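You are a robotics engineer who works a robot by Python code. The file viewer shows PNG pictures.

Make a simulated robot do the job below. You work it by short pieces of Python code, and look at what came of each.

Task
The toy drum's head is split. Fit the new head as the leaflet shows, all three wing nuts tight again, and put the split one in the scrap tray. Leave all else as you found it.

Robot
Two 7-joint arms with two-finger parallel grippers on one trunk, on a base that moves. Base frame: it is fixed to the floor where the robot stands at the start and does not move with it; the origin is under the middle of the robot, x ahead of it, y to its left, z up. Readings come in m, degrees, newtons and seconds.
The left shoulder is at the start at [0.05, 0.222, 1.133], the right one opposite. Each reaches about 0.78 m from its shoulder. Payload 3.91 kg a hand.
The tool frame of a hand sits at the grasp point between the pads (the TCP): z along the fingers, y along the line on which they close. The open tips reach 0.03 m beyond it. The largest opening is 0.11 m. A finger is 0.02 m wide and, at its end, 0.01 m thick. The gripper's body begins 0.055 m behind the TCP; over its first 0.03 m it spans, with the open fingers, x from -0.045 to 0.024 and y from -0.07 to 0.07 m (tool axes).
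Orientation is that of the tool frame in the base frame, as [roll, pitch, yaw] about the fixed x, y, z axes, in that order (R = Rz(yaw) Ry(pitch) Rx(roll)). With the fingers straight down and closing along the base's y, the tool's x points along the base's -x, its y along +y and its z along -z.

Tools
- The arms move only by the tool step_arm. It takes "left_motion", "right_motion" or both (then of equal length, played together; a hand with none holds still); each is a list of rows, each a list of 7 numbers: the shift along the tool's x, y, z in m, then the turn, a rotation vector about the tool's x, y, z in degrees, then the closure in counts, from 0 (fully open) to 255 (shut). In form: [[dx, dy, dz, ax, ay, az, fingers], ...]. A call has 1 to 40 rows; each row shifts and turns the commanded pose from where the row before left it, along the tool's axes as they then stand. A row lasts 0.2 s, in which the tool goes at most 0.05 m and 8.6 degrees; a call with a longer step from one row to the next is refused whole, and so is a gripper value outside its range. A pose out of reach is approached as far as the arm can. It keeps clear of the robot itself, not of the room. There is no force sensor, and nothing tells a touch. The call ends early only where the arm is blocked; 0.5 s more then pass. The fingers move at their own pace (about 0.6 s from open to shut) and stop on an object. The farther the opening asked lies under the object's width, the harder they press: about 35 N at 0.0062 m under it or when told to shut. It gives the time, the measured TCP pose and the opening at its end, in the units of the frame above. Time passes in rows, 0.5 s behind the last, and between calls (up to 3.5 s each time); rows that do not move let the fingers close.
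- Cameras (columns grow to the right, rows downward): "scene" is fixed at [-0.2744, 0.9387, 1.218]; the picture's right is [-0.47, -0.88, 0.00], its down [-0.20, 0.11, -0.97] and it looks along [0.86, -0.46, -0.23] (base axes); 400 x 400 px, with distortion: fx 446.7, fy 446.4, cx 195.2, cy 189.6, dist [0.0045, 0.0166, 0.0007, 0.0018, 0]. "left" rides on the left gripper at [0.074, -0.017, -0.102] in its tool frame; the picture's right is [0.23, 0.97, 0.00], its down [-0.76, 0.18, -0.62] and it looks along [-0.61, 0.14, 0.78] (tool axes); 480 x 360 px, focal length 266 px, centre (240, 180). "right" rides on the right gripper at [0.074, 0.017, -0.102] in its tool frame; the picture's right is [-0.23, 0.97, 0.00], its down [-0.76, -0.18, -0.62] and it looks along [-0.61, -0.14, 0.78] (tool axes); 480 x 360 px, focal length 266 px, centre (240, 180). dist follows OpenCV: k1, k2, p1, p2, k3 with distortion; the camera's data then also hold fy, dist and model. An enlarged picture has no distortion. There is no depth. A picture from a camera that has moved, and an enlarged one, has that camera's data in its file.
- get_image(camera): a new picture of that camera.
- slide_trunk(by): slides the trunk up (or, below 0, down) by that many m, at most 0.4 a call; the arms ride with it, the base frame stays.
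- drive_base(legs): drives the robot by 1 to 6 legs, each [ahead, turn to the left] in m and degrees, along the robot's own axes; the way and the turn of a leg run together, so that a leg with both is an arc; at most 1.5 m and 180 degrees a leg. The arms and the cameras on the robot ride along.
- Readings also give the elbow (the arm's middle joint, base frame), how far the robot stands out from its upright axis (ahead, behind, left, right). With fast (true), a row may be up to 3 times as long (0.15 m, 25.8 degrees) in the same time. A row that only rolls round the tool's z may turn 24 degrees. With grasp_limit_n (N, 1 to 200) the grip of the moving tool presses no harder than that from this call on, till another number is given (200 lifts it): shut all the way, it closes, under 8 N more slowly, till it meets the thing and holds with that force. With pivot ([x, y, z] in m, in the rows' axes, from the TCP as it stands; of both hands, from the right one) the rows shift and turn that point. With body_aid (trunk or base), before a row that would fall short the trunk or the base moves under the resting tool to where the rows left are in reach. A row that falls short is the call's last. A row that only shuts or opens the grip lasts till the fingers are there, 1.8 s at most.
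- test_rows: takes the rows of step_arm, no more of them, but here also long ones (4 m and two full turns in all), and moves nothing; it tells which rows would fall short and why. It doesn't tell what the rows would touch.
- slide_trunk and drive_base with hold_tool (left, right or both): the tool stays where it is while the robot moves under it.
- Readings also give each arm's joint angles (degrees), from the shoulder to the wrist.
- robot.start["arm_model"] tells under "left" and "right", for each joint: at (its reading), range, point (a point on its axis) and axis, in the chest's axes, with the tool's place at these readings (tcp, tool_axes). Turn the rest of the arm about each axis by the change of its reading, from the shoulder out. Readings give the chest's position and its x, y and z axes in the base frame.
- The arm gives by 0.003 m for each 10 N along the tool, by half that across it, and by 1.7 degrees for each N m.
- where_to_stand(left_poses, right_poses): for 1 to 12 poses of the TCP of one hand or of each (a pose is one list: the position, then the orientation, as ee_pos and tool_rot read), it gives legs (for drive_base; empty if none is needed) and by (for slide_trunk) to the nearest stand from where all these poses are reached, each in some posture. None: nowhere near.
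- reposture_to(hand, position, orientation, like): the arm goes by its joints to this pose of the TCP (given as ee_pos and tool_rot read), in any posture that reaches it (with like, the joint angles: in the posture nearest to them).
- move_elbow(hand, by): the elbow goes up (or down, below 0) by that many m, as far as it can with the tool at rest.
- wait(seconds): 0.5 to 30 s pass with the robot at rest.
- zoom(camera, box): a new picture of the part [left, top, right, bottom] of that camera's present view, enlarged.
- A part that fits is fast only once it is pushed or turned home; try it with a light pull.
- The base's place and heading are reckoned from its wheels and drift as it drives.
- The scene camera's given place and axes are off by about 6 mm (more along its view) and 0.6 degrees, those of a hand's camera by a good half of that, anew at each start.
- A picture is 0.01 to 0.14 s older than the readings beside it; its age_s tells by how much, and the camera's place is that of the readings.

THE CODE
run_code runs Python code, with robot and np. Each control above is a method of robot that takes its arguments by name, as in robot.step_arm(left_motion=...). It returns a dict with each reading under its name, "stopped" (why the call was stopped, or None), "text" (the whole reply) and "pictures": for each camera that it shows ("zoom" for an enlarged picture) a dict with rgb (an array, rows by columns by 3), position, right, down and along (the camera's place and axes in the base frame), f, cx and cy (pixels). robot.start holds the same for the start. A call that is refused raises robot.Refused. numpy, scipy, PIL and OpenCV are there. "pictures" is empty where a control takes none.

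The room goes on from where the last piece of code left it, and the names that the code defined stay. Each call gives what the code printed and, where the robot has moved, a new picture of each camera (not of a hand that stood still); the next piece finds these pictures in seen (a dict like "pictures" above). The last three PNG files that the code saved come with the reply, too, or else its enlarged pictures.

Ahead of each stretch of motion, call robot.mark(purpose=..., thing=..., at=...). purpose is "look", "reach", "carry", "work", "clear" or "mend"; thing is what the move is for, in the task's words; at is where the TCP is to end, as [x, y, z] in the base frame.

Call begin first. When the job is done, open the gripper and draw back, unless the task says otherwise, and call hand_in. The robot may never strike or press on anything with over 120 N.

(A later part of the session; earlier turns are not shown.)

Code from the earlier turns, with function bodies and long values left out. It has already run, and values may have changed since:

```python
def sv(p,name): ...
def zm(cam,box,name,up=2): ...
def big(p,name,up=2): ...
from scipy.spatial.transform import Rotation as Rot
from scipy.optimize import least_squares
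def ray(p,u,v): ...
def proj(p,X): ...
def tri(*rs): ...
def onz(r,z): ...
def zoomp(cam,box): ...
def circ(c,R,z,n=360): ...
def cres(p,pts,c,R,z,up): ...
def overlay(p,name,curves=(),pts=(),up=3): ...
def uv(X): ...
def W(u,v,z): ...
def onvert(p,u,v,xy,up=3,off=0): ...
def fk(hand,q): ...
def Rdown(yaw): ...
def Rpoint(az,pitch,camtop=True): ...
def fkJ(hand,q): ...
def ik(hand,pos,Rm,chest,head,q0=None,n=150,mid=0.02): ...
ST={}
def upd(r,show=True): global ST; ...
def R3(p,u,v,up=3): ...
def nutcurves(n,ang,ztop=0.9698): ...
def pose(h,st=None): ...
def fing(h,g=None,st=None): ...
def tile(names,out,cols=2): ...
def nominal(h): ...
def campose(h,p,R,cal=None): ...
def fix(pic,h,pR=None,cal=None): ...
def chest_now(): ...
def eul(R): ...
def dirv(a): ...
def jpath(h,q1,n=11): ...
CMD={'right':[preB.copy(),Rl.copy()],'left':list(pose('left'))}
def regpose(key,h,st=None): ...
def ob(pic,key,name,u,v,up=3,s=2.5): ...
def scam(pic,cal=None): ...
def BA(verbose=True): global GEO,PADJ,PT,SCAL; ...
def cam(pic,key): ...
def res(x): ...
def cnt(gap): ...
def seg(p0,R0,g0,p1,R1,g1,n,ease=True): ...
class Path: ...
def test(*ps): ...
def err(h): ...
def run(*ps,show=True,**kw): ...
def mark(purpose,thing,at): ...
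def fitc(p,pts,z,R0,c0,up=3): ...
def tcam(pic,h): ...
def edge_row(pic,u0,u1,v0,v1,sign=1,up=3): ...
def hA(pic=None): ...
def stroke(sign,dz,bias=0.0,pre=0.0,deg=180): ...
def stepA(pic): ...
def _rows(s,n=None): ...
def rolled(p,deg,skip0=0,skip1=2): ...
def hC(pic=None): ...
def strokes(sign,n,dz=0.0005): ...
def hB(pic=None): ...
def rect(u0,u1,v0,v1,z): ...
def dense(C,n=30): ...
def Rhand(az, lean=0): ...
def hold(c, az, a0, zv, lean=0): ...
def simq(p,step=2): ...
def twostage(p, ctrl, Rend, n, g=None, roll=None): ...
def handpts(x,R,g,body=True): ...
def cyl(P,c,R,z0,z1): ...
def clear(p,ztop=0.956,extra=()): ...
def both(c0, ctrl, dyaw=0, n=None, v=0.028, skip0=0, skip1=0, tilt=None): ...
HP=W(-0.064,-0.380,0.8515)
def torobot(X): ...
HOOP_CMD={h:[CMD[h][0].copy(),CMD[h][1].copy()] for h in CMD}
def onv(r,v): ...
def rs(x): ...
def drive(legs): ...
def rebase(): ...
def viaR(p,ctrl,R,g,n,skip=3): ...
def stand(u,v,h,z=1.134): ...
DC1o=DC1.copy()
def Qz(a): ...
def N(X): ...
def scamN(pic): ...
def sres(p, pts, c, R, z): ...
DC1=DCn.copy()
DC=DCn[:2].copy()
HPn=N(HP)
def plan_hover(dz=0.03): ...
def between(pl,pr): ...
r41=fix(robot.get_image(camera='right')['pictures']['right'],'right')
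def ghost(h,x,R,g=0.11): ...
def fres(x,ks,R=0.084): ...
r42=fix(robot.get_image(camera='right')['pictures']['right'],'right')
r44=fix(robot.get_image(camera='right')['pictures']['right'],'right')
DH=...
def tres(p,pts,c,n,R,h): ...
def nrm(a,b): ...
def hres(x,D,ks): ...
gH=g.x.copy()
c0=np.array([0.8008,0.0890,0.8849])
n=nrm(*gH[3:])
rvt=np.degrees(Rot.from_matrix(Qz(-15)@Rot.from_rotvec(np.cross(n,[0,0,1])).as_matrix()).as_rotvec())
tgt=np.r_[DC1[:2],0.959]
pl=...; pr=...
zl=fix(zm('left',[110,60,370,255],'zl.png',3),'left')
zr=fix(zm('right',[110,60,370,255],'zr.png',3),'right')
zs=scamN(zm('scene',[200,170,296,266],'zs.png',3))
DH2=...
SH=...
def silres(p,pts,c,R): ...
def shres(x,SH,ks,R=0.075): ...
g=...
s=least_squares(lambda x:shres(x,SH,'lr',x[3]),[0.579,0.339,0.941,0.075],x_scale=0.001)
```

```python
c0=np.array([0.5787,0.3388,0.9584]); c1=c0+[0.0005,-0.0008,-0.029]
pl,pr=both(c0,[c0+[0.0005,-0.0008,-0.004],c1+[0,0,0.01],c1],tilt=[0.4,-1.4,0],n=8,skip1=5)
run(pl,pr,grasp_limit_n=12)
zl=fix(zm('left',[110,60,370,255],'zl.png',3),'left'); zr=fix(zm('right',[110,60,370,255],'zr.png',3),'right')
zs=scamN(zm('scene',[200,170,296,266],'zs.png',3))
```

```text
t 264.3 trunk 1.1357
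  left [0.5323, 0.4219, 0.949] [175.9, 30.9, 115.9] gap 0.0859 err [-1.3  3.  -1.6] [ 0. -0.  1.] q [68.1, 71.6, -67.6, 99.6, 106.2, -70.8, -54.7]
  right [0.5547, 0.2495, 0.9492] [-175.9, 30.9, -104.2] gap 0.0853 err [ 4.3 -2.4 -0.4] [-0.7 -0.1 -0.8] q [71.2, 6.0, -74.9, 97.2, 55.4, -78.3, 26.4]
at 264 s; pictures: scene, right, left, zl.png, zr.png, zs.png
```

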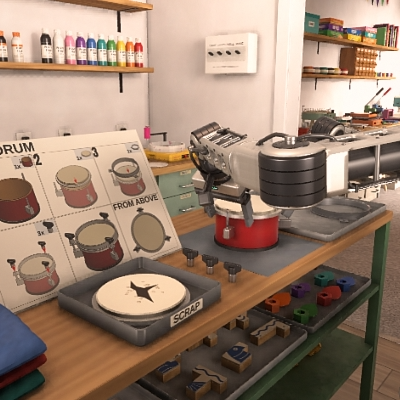

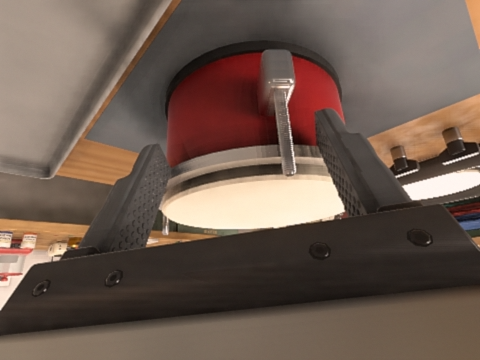

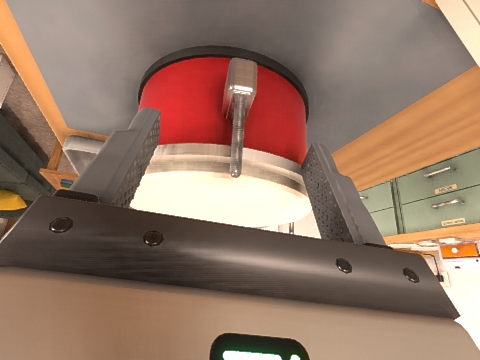

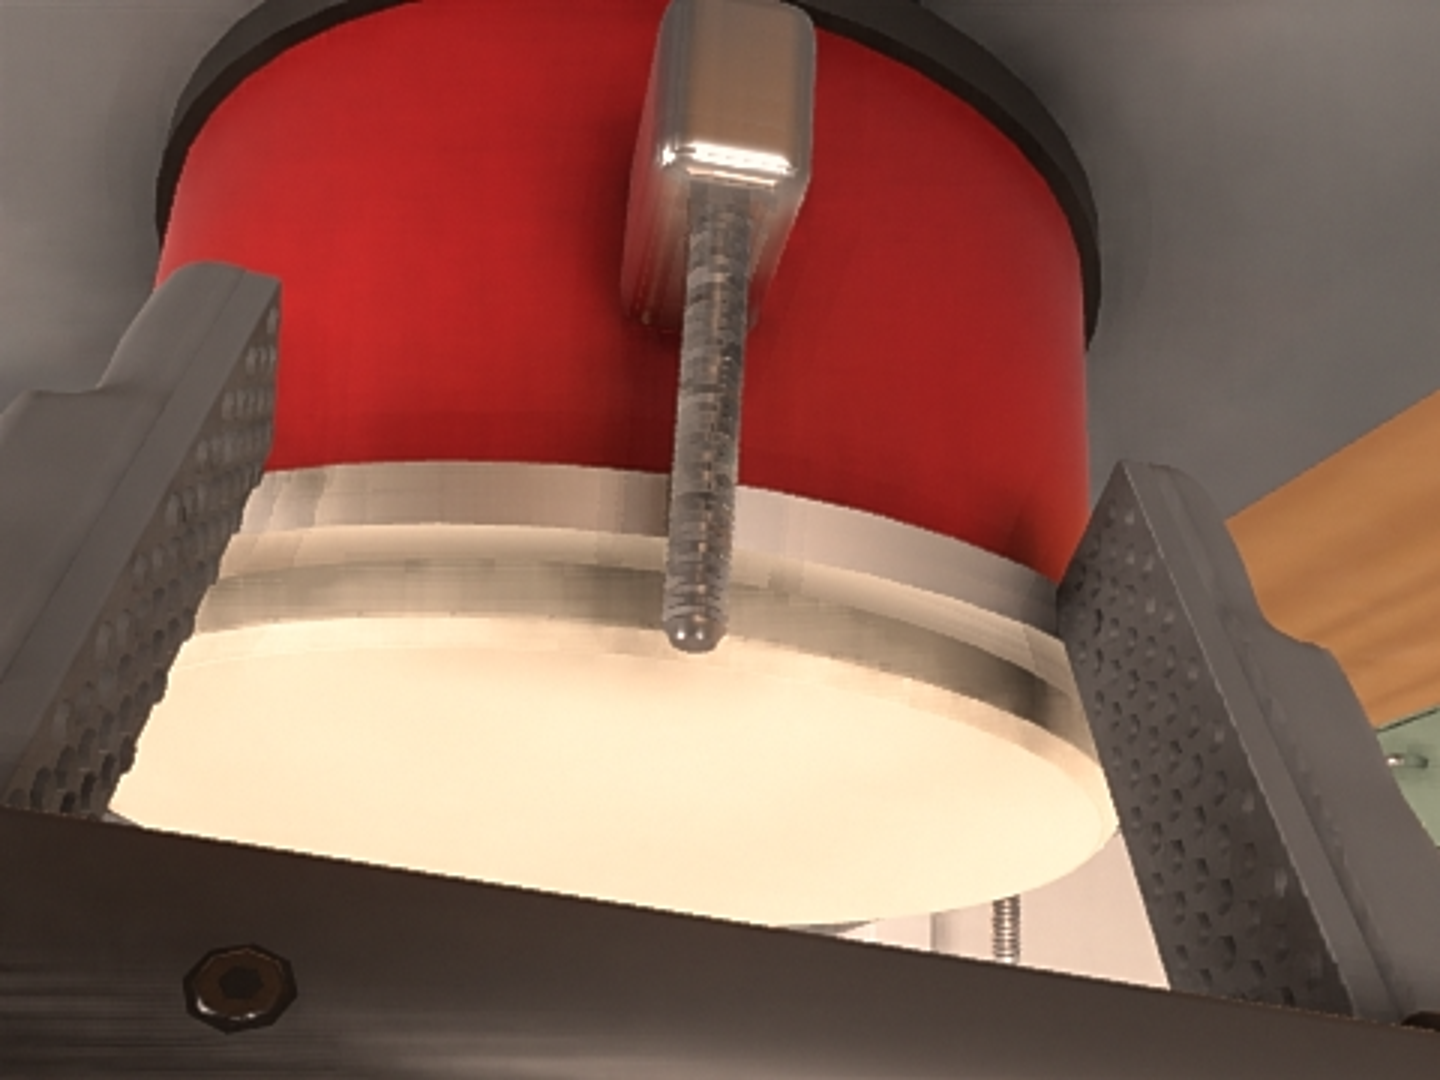

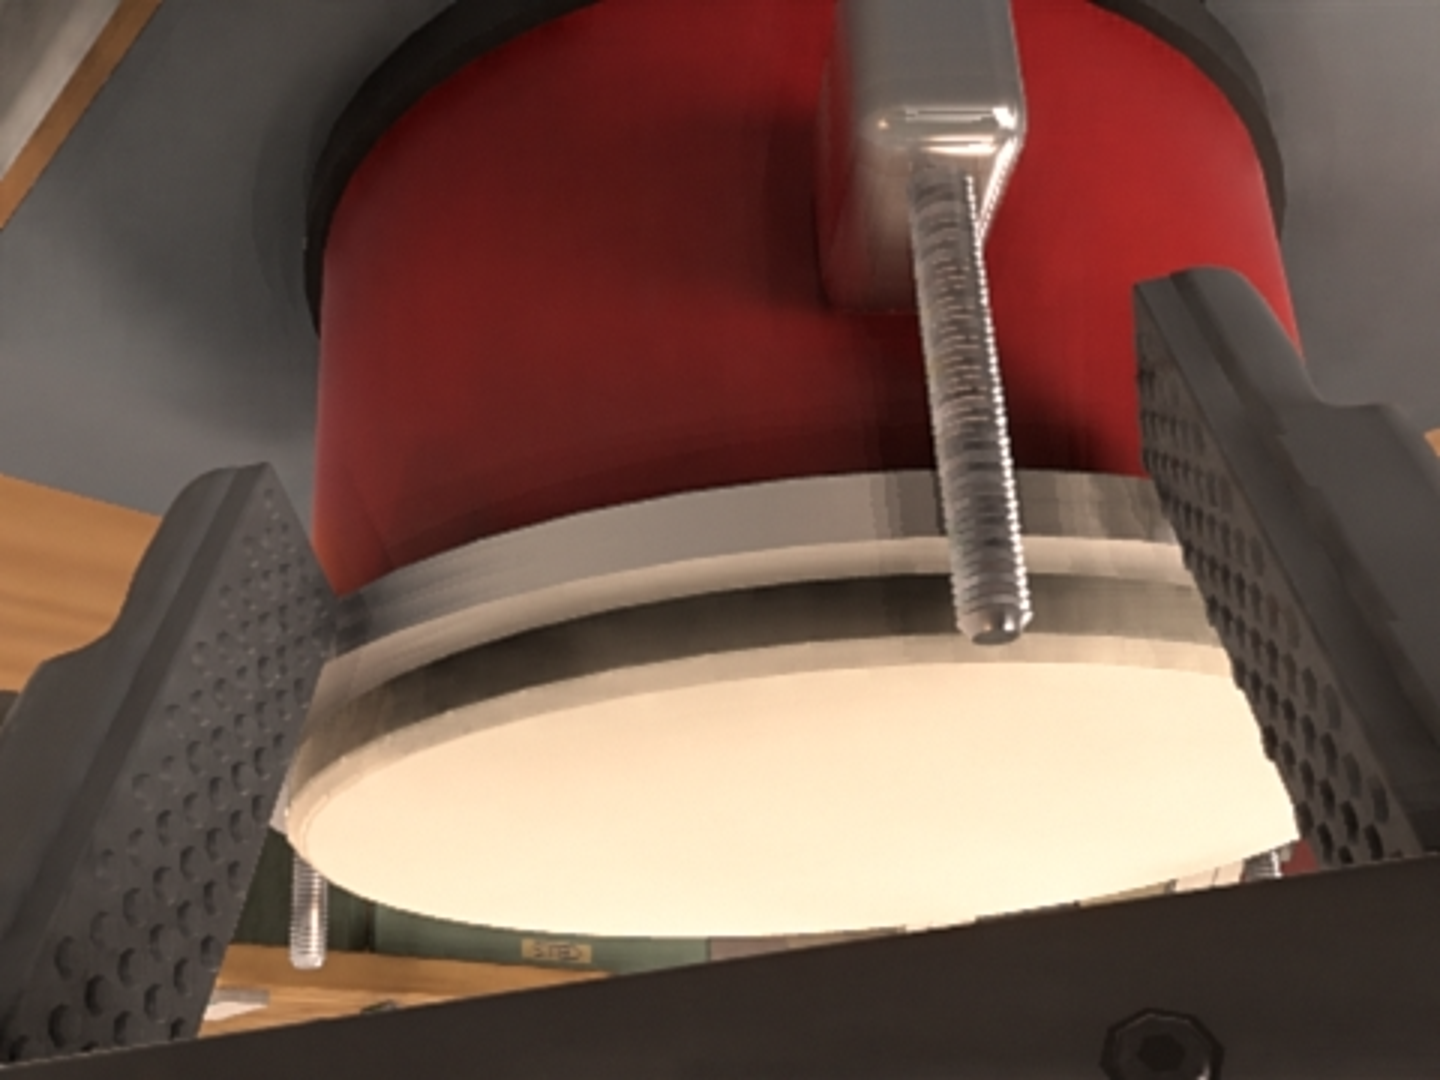

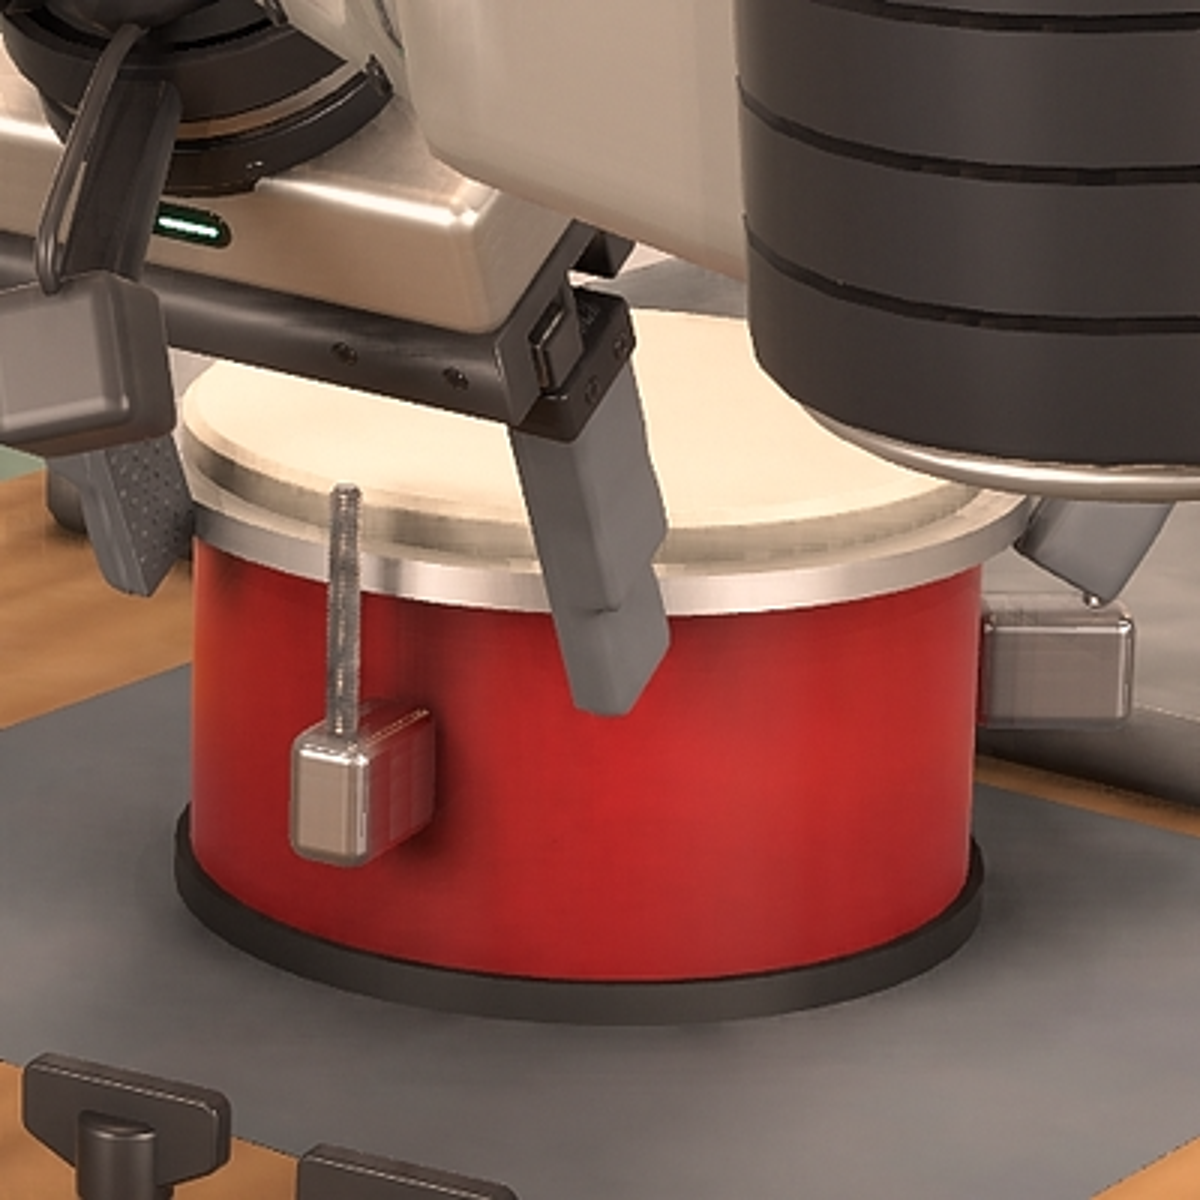

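```python
pts=[(250,561),(400,596),(500,609),(700,615),(850,601),(960,574)]
for q in pts:
    o,d=R3(zs,*q); w=o[:2]-DC; a=d[:2]@d[:2]; b=2*w@d[:2]; c=w@w-0.084**2; t=(-b-np.sqrt(b*b-4*a*c))/(2*a); X=o+t*d; print(np.degrees(np.arctan2(*(X[:2]-DC)[::-1])).round(0),X[2].round(4))
print('stud tops by scene',onvert(R3(zs,346,486),np.array([0.5303,0.423])) if 'onvert' in globals() else '')
DH3={'l':(zl,DH2['l'][1]),'r':(zr,dict(DH2['r'][1],far=[(340,879),(420,912),(560,933),(720,936),(1100,897),(1200,870)]))}
g=least_squares(hres,[0.579,0.339,0.93,0,0],x_scale=[0.001]*3+[0.01]*2,args=(DH3,'lr')); print(g.x[:3].round(4),np.degrees(g.x[3:]).round(2),g.fun.std())
# hoop, from the hover pictures over the new head
print('hoop wall top outer, r41:',fitc(r41,[(1143,30),(1130,100),(1140,170),(1180,232),(1250,270),(1320,283),(1420,272)],0.8738,0.0822,HPn))
print([ (z,fitc(r41,[(1143,30),(1130,100),(1140,170),(1180,232),(1250,270),(1320,283),(1420,272)],z,0.0822,HPn)[0].round(4)) for z in (0.872,0.875,0.877)])
print({h:(N(HOOP_CMD[h][0]).round(4)) for h in HOOP_CMD})
```

```text
100.0 0.9298
123.0 0.9297
136.0 0.9294
160.0 0.9292
180.0 0.9292
-161.0 0.9293
Traceback (most recent call last):
  File "code99", line 4, in <module>
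    print('stud tops by scene',onvert(R3(zs,346,486),np.array([0.5303,0.423])) if 'onvert' in globals() else '')
                               ~~~~~~^^^^^^^^^^^^^^^^^^^^^^^^^^^^^^^^^^^^^^^^^
TypeError: onvert() missing 2 required positional arguments: 'v' and 'xy'
at 264 s; pictures: none, as the robot has not moved
```

```python
DH3={'l':(zl,DH2['l'][1]),'r':(zr,dict(DH2['r'][1],far=[(340,879),(420,912),(560,933),(720,936),(1100,897),(1200,870)]))}
g=least_squares(hres,[0.579,0.339,0.93,0,0],x_scale=[0.001]*3+[0.01]*2,args=(DH3,'lr')); print(g.x[:3].round(4),np.degrees(g.x[3:]).round(2),g.fun.std())
hp=[(1143,30),(1130,100),(1140,170),(1180,232),(1250,270),(1320,283),(1420,272)]
for z in (0.872,0.874,0.876,0.878):
    g=least_squares(lambda x:np.array(sres(r41,hp,x,0.0822,z)),HPn[:2],x_scale=0.001); print(z,g.x.round(4),g.fun.round(1))
print('hole',tri(R3(r41,1006,114),R3(r42,1055,250)),tri(R3(r41,1006,114),R3(r44,343*3+2,62*3)))
print({h:(N(HOOP_CMD[h][0]).round(4)) for h in HOOP_CMD})
print(hold(HP,125,0.0657,0.8625,15)[0], hold(DC1o,105,0.0657,0.948,15)[0])
zs=scamN(zm('scene',[300,180,396,276],'zs.png',3))
```

```text
[0.5787 0.3408 0.9296] [-0.05  0.14] 0.3701207969899333
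0.872 [ 0.6456 -0.0363] [-0.   0.4  0.  -0.5 -0.4  0.8 -0.2]
0.874 [ 0.647  -0.0393] [-0.3  0.4  0.1 -0.3 -0.2  0.8 -0.4]
0.876 [ 0.6484 -0.0423] [-0.5  0.3  0.2 -0.1 -0.1  0.8 -0.7]
0.878 [ 0.6498 -0.0453] [-0.7  0.2  0.2  0.1  0.1  0.8 -0.9]
hole (array([ 0.7386, -0.0057,  0.8561]), [0.0002, 0.0002]) (array([ 0.7396, -0.0085,  0.8588]), [0.0002, 0.0002])
{'right': array([ 0.6593, -0.1224,  0.8883]), 'left': array([0.6033, 0.0281, 0.8883])}
[0.6005 0.0341 0.8889] [0.5569 0.4253 0.9744]
at 264 s; pictures: zs.png
```

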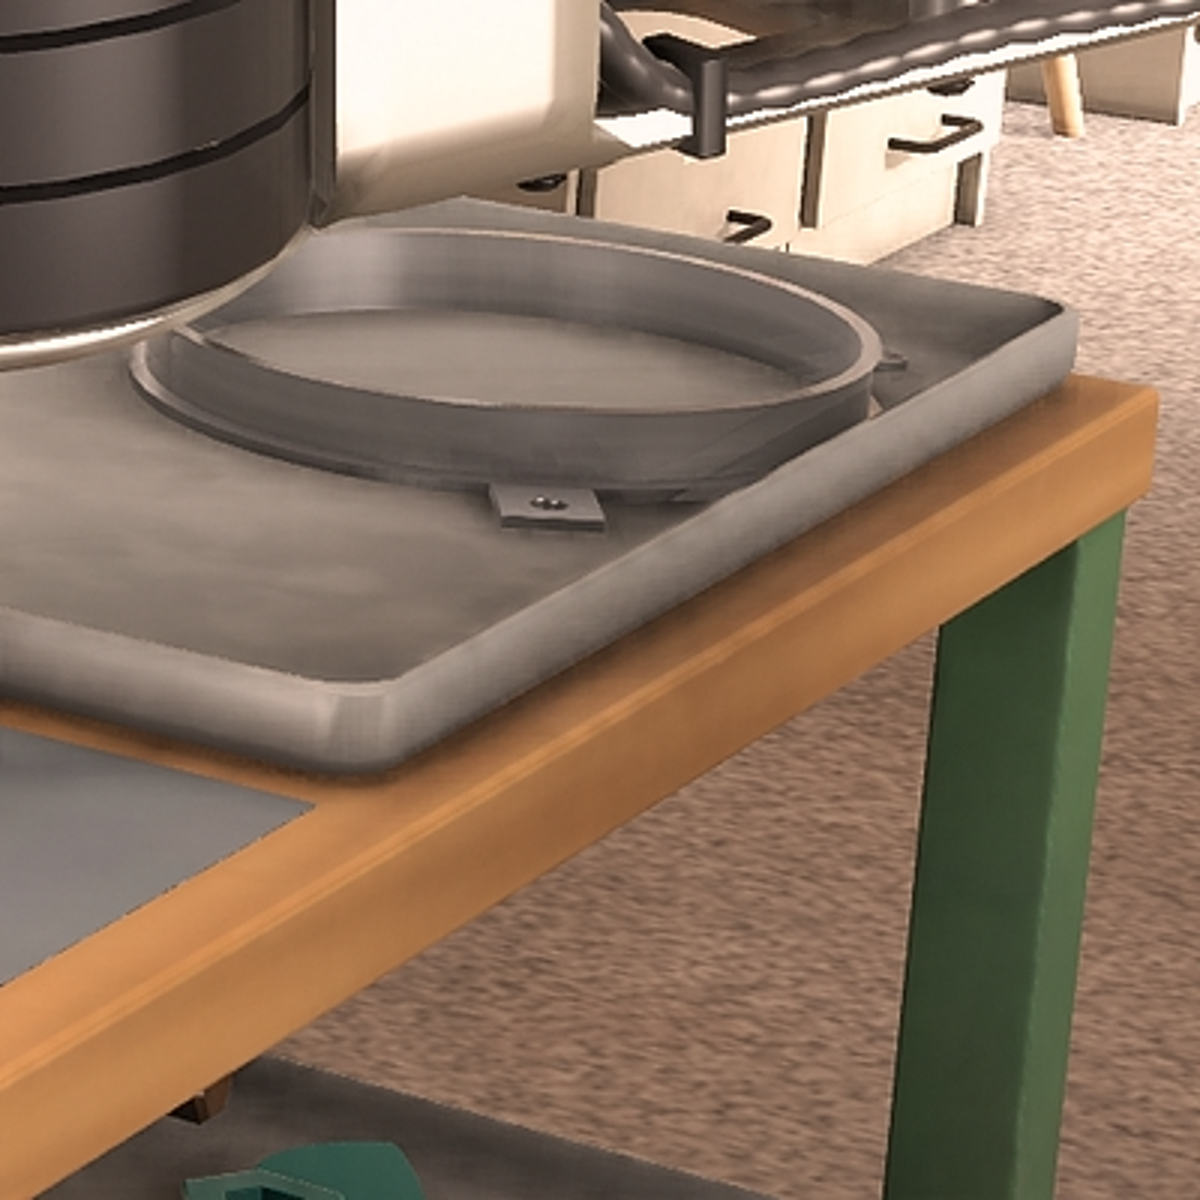

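```python
HPn=np.array([0.647,-0.0395,0.854]); AZH={'left':125,'right':275}; AZ0={'left':116,'right':255.5}
def plan_tohoop():
    out=[]
    for h in ('left','right'):
        p=Path(h); x0=CMD[h][0].copy(); o=dirv(AZ0[h])
        p.to(x0+0.003*o,g=cnt(0.104),n=1); p.to(p.p+0.002*o,n=1); p.to(p.p+0.002*o,n=1)
        out.append(p)
    return out
def plan_tohoop2(ps):
    for p in ps:
        h=p.h; x0=p.p.copy(); x,R=hold(HPn,AZH[h],0.070,0.8664+0.028,15)
        m1=x0+[0,0,0.085]; m2=0.8*x0+0.2*x; m2[2]=1.025; m3=0.15*x0+0.85*x; m3[2]=1.03
        R0=p.R; k=len(p.pts); p.via([m1,m2,m3,x+[0,0,0.06],x],n=19)
        rv=Rot.from_matrix(R0.T@R).as_rotvec()
        for i in range(19):
            s=np.clip((i+1-2)/14,0,1); p.pts[k+i]=(p.pts[k+i][0],R0@Rot.from_rotvec(rv*s).as_matrix(),cnt(0.104+(0.101-0.104)*0))
        p.R=R
    return ps
pl,pr=plan_tohoop2(plan_tohoop())
def ringclear(p): return [int(1000*cyl(handpts(x,R,g),DC,0.084,0.929,0.946)) for x,R,g in p.pts]
print(ringclear(pl),ringclear(pr)); print(clear(pl,0.946),clear(pr,0.946)); print(between(pl,pr)); test(pl,pr); simq(pl,7); simq(pr,7)
```

```text
[2, 3, 5, 4, 12, 19, 27, 33, 37, 40, 42, 41, 43, 60, 83, 107, 113, 116, 120, 120, 116, 112] [1, 3, 4, 5, 15, 32, 49, 67, 88, 112, 138, 165, 194, 222, 251, 278, 304, 328, 347, 356, 359, 359]
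[1, 2, 4, 3, 12, 19, 27, 33, 37, 40, 36, 41, 43, 59, 82, 105, 104, 108, 113, 113, 108, 102] [0, 2, 3, 4, 14, 22, 33, 50, 72, 95, 122, 150, 180, 209, 239, 267, 294, 318, 338, 347, 350, 350]
[84, 88, 91, 91, 91, 91, 92, 92, 93, 94, 92, 90, 88, 86, 83, 81, 80, 78, 76, 75, 75, 75]
22 rows: every row is in reach
0 [ 67.  71. -66.  99. 106. -72. -56.] 0.0 tip [0.541 0.409 0.925] r 0.08 cam [0.471 0.536 1.001] elb [0.193 0.54  1.099]
7 [ 72.  63. -59. 106. 100. -83. -35.] 0.0 tip [0.55  0.347 0.987] r 0.031 cam [0.479 0.468 1.071] elb [0.235 0.532 1.099]
14 [ 85.  29. -75. 106.  87. -84.   3.] 0.0 tip [0.582 0.143 0.977] r 0.196 cam [0.513 0.249 1.081] elb [0.387 0.439 1.119]
21 [ 82.   6. -87.  89.  79. -78.  13.] 0.0 tip [0.601 0.026 0.892] r 0.314 cam [0.533 0.123 1.005] elb [0.443 0.332 1.096]
0 [ 72.   7. -76.  98.  56. -77.  27.] 0.0 tip [0.555 0.264 0.924] r 0.079 cam [0.512 0.124 0.999] elb [ 0.555 -0.123  1.049]
7 [ 85.  19. -76. 105.  75. -78.  21.] 0.0 tip [0.571 0.196 0.986] r 0.143 cam [0.539 0.059 1.07 ] elb [ 0.574 -0.182  1.115]
14 [ 84.  52. -73. 112.  94. -83. -14.] 0.0 tip [ 0.624 -0.004  0.977] r 0.346 cam [ 0.619 -0.131  1.081] elb [ 0.526 -0.345  1.121]
21 [ 72.  65. -73. 106.  92. -81. -41.] 0.0 tip [ 0.654 -0.119  0.892] r 0.464 cam [ 0.664 -0.237  1.005] elb [ 0.477 -0.4    1.096]
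at 264 s; pictures: scene
```

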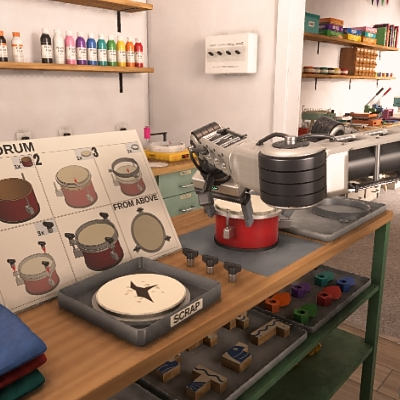

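```python
def plan_tohoop():
    out=[]
    for h in ('left','right'):
        p=Path(h); x0=CMD[h][0].copy(); o=dirv(AZ0[h])
        p.to(x0+0.002*o,g=cnt(0.104),n=1); p.to(p.p+0.004*o,n=1); p.to(p.p+0.0045*o+[0,0,0.002],n=1)
        out.append(p)
    return out
pl,pr=plan_tohoop2(plan_tohoop())
print(ringclear(pl)[:7],ringclear(pr)[:7])
mark('reach','hoop',hold(HPn,125,0.066,0.8664,15)[0])
run(pl,pr,grasp_limit_n=12)
l46=fix(robot.get_image(camera='left')['pictures']['left'],'left'); r46=fix(robot.get_image(camera='right')['pictures']['right'],'right')
for h,p in (('left',l46),('right',r46)):
    cur=[circ(HPn,0.0822,0.874),circ(HPn,0.0822,0.8574)]+ghost(h,*hold(HPn,AZH[h],0.070,0.8664,15),g=0.104)+fing(h)
    overlay(p,h[0]+'.png',cur,[np.r_[HPn[:2],0.8574]+0.098*dirv(a) for a in (20,140,260)])
zs=scamN(zm('scene',[200,170,296,266],'zs.png',3))
```

```text
[1, 4, 8, 8, 15, 22, 29] [0, 3, 7, 9, 18, 35, 52]
t 269.2 trunk 1.1318
  left [0.5948, 0.0316, 0.922] [-179.8, 15.6, 124.9] gap 0.1037 err [-2.1 -0.5  1.2] [-0.6 -0.2 -0.2] q [83.7, 6.0, -88.0, 90.1, 80.2, -76.2, 14.2]
  right [0.6563, -0.1271, 0.9209] [-179.7, 14.9, -84.8] gap 0.1043 err [ 1.7 -0.5  0.1] [-0.1 -0.3  0.1] q [62.0, 63.0, -60.4, 105.9, 88.9, -85.8, -40.9]
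at 269 s; pictures: scene, right, left, l.png, r.png, zs.png
```

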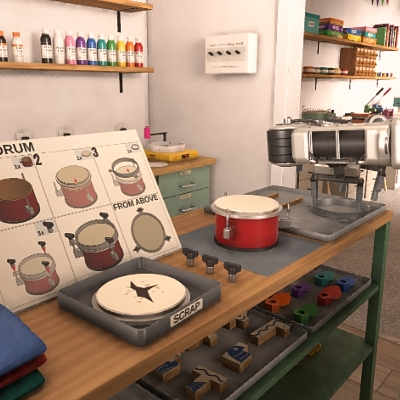

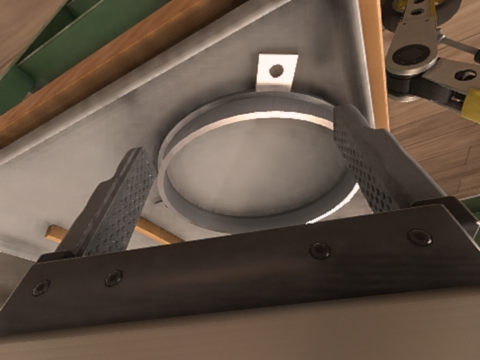

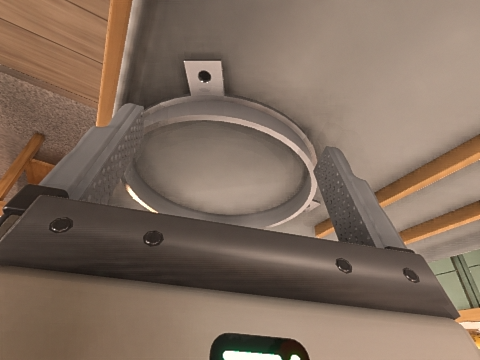

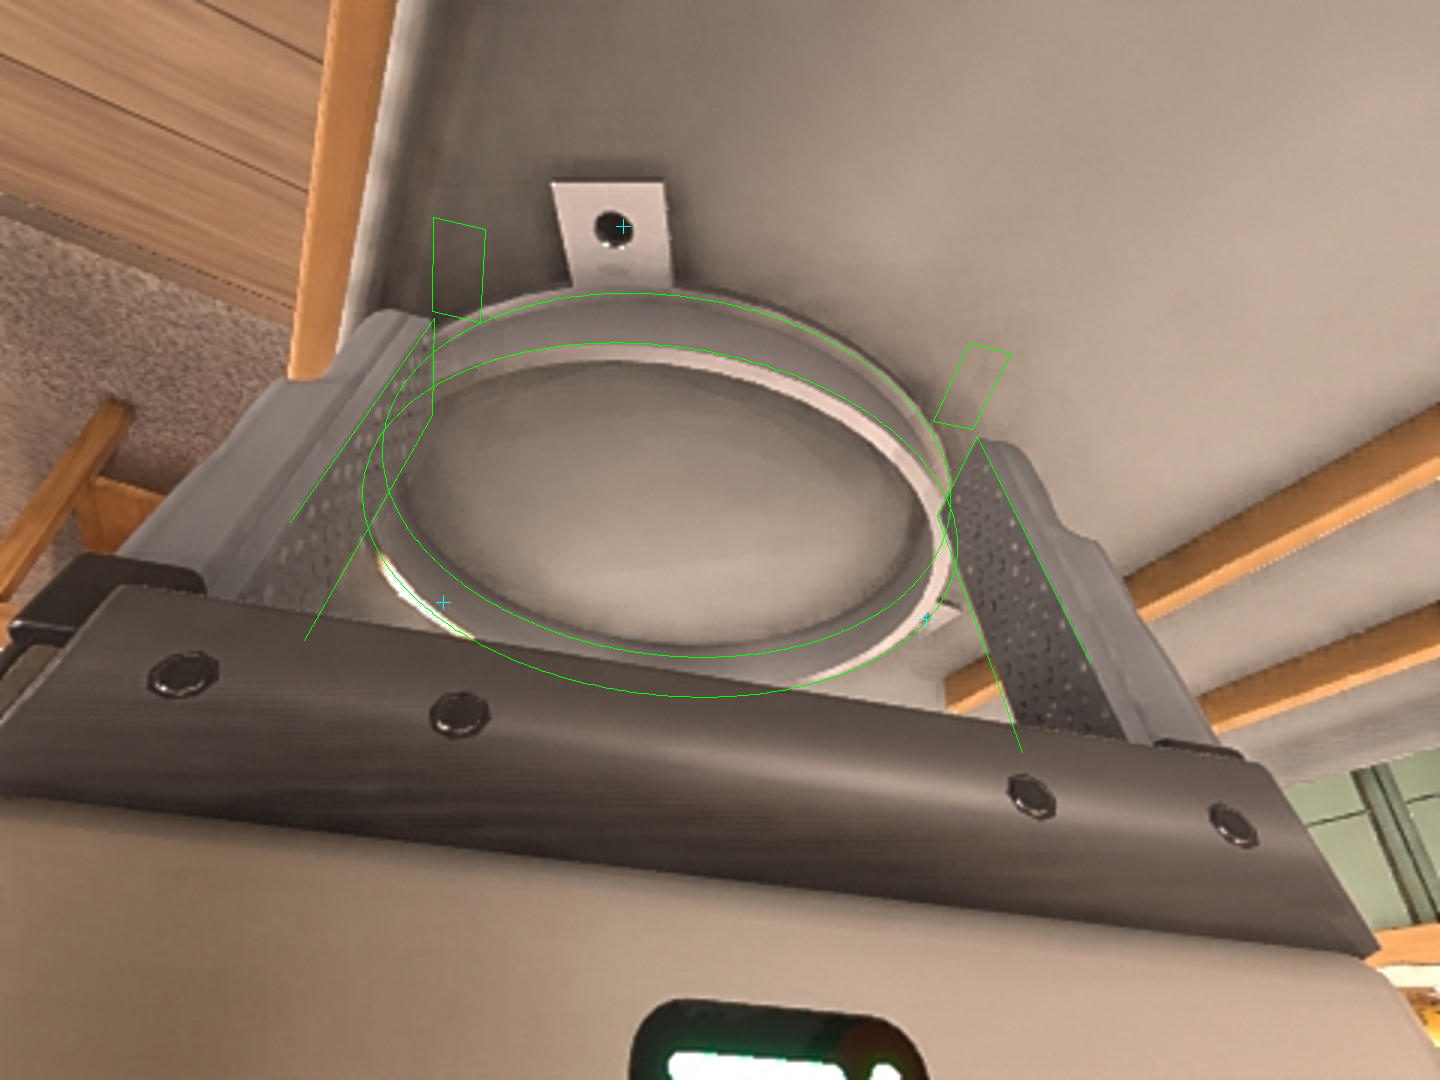

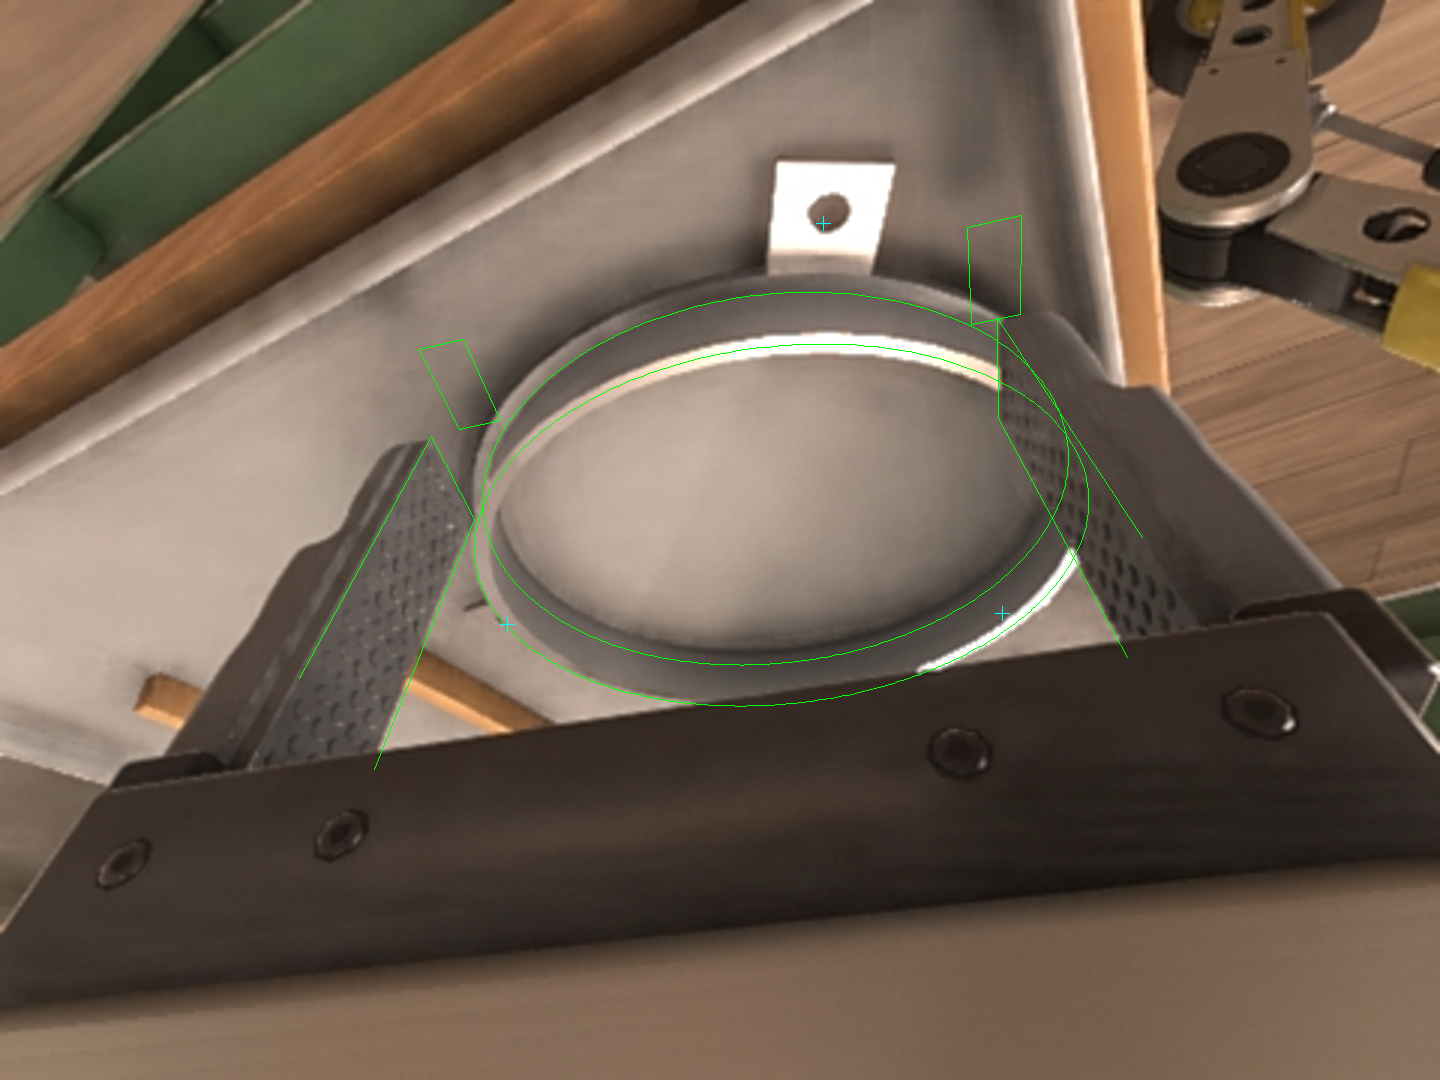

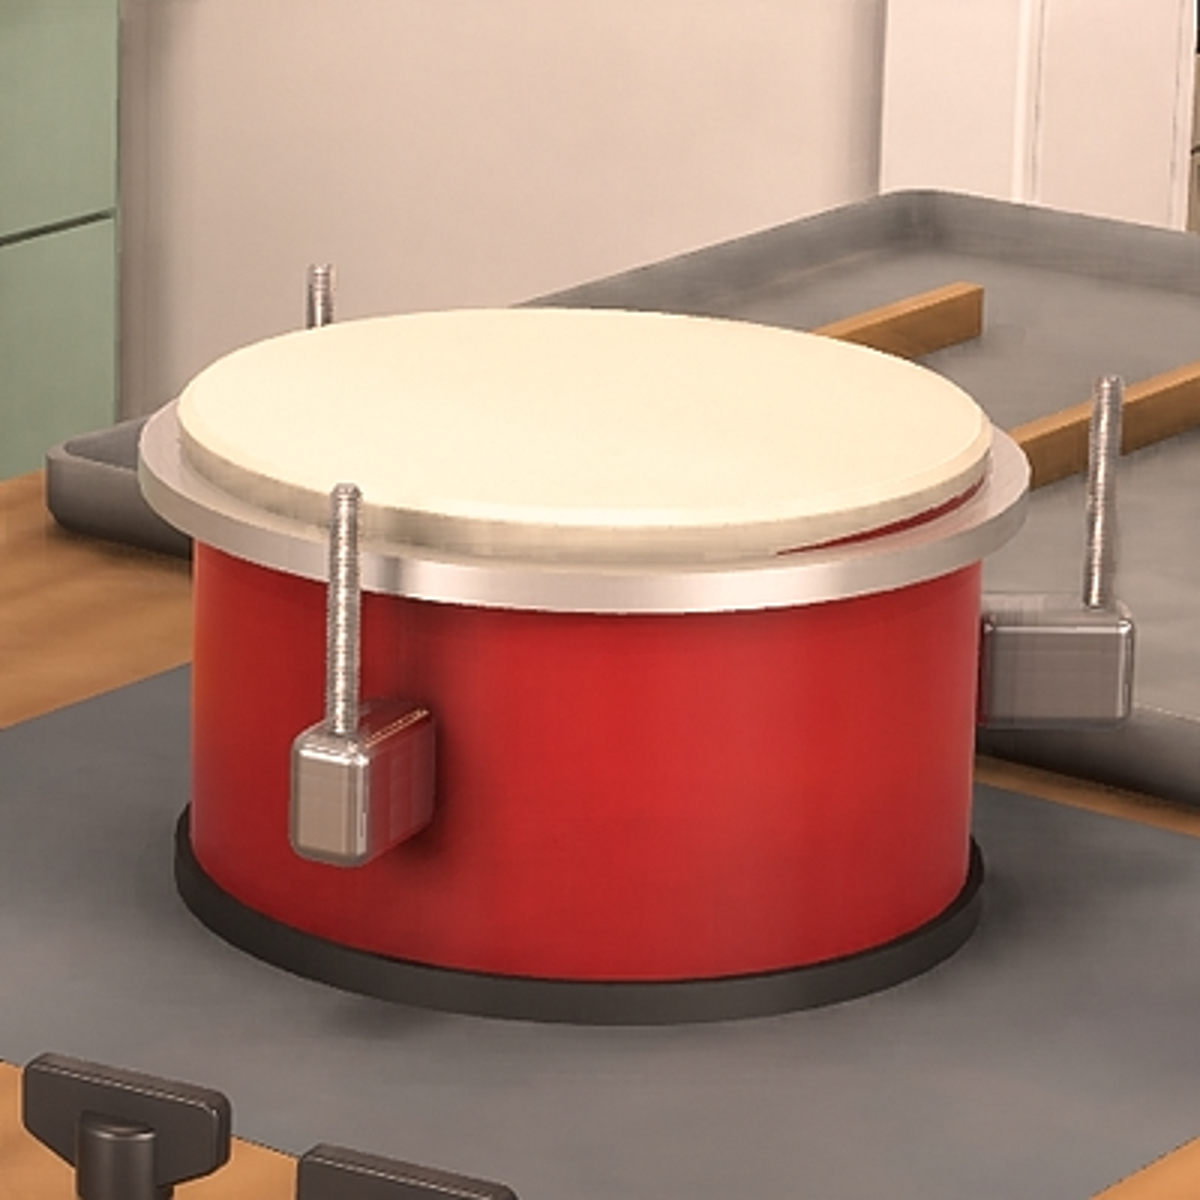

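```python
zs1=scamN(zm('scene',[236,180,302,246],'zs.png',3))
zl=fix(zm('left',[110,45,370,240],'zl.png',3),'left'); zr=fix(zm('right',[110,45,370,240],'zr.png',3),'right')
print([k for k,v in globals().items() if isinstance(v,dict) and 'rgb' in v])
```

```text
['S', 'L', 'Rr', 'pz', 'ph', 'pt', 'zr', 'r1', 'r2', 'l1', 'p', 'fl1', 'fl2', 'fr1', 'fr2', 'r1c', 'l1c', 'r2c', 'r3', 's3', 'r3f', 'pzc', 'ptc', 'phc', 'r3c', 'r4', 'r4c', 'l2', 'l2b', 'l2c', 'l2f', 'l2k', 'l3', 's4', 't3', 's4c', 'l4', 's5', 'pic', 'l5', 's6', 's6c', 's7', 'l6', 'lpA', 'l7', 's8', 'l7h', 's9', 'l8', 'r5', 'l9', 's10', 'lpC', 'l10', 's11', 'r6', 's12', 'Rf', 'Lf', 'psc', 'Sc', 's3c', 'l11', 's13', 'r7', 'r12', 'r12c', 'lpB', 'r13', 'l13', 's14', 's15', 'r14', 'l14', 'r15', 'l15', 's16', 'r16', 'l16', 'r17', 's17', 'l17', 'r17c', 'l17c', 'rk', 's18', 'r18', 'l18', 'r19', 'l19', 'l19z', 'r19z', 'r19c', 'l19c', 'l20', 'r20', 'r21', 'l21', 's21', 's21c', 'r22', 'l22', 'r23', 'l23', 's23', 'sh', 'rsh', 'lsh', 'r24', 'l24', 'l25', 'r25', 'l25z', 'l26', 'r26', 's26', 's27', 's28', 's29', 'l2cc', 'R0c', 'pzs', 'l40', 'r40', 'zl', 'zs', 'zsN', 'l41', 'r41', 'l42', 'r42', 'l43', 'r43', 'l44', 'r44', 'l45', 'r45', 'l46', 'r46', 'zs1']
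at 269 s; pictures: zs.png, zl.png, zr.png
```

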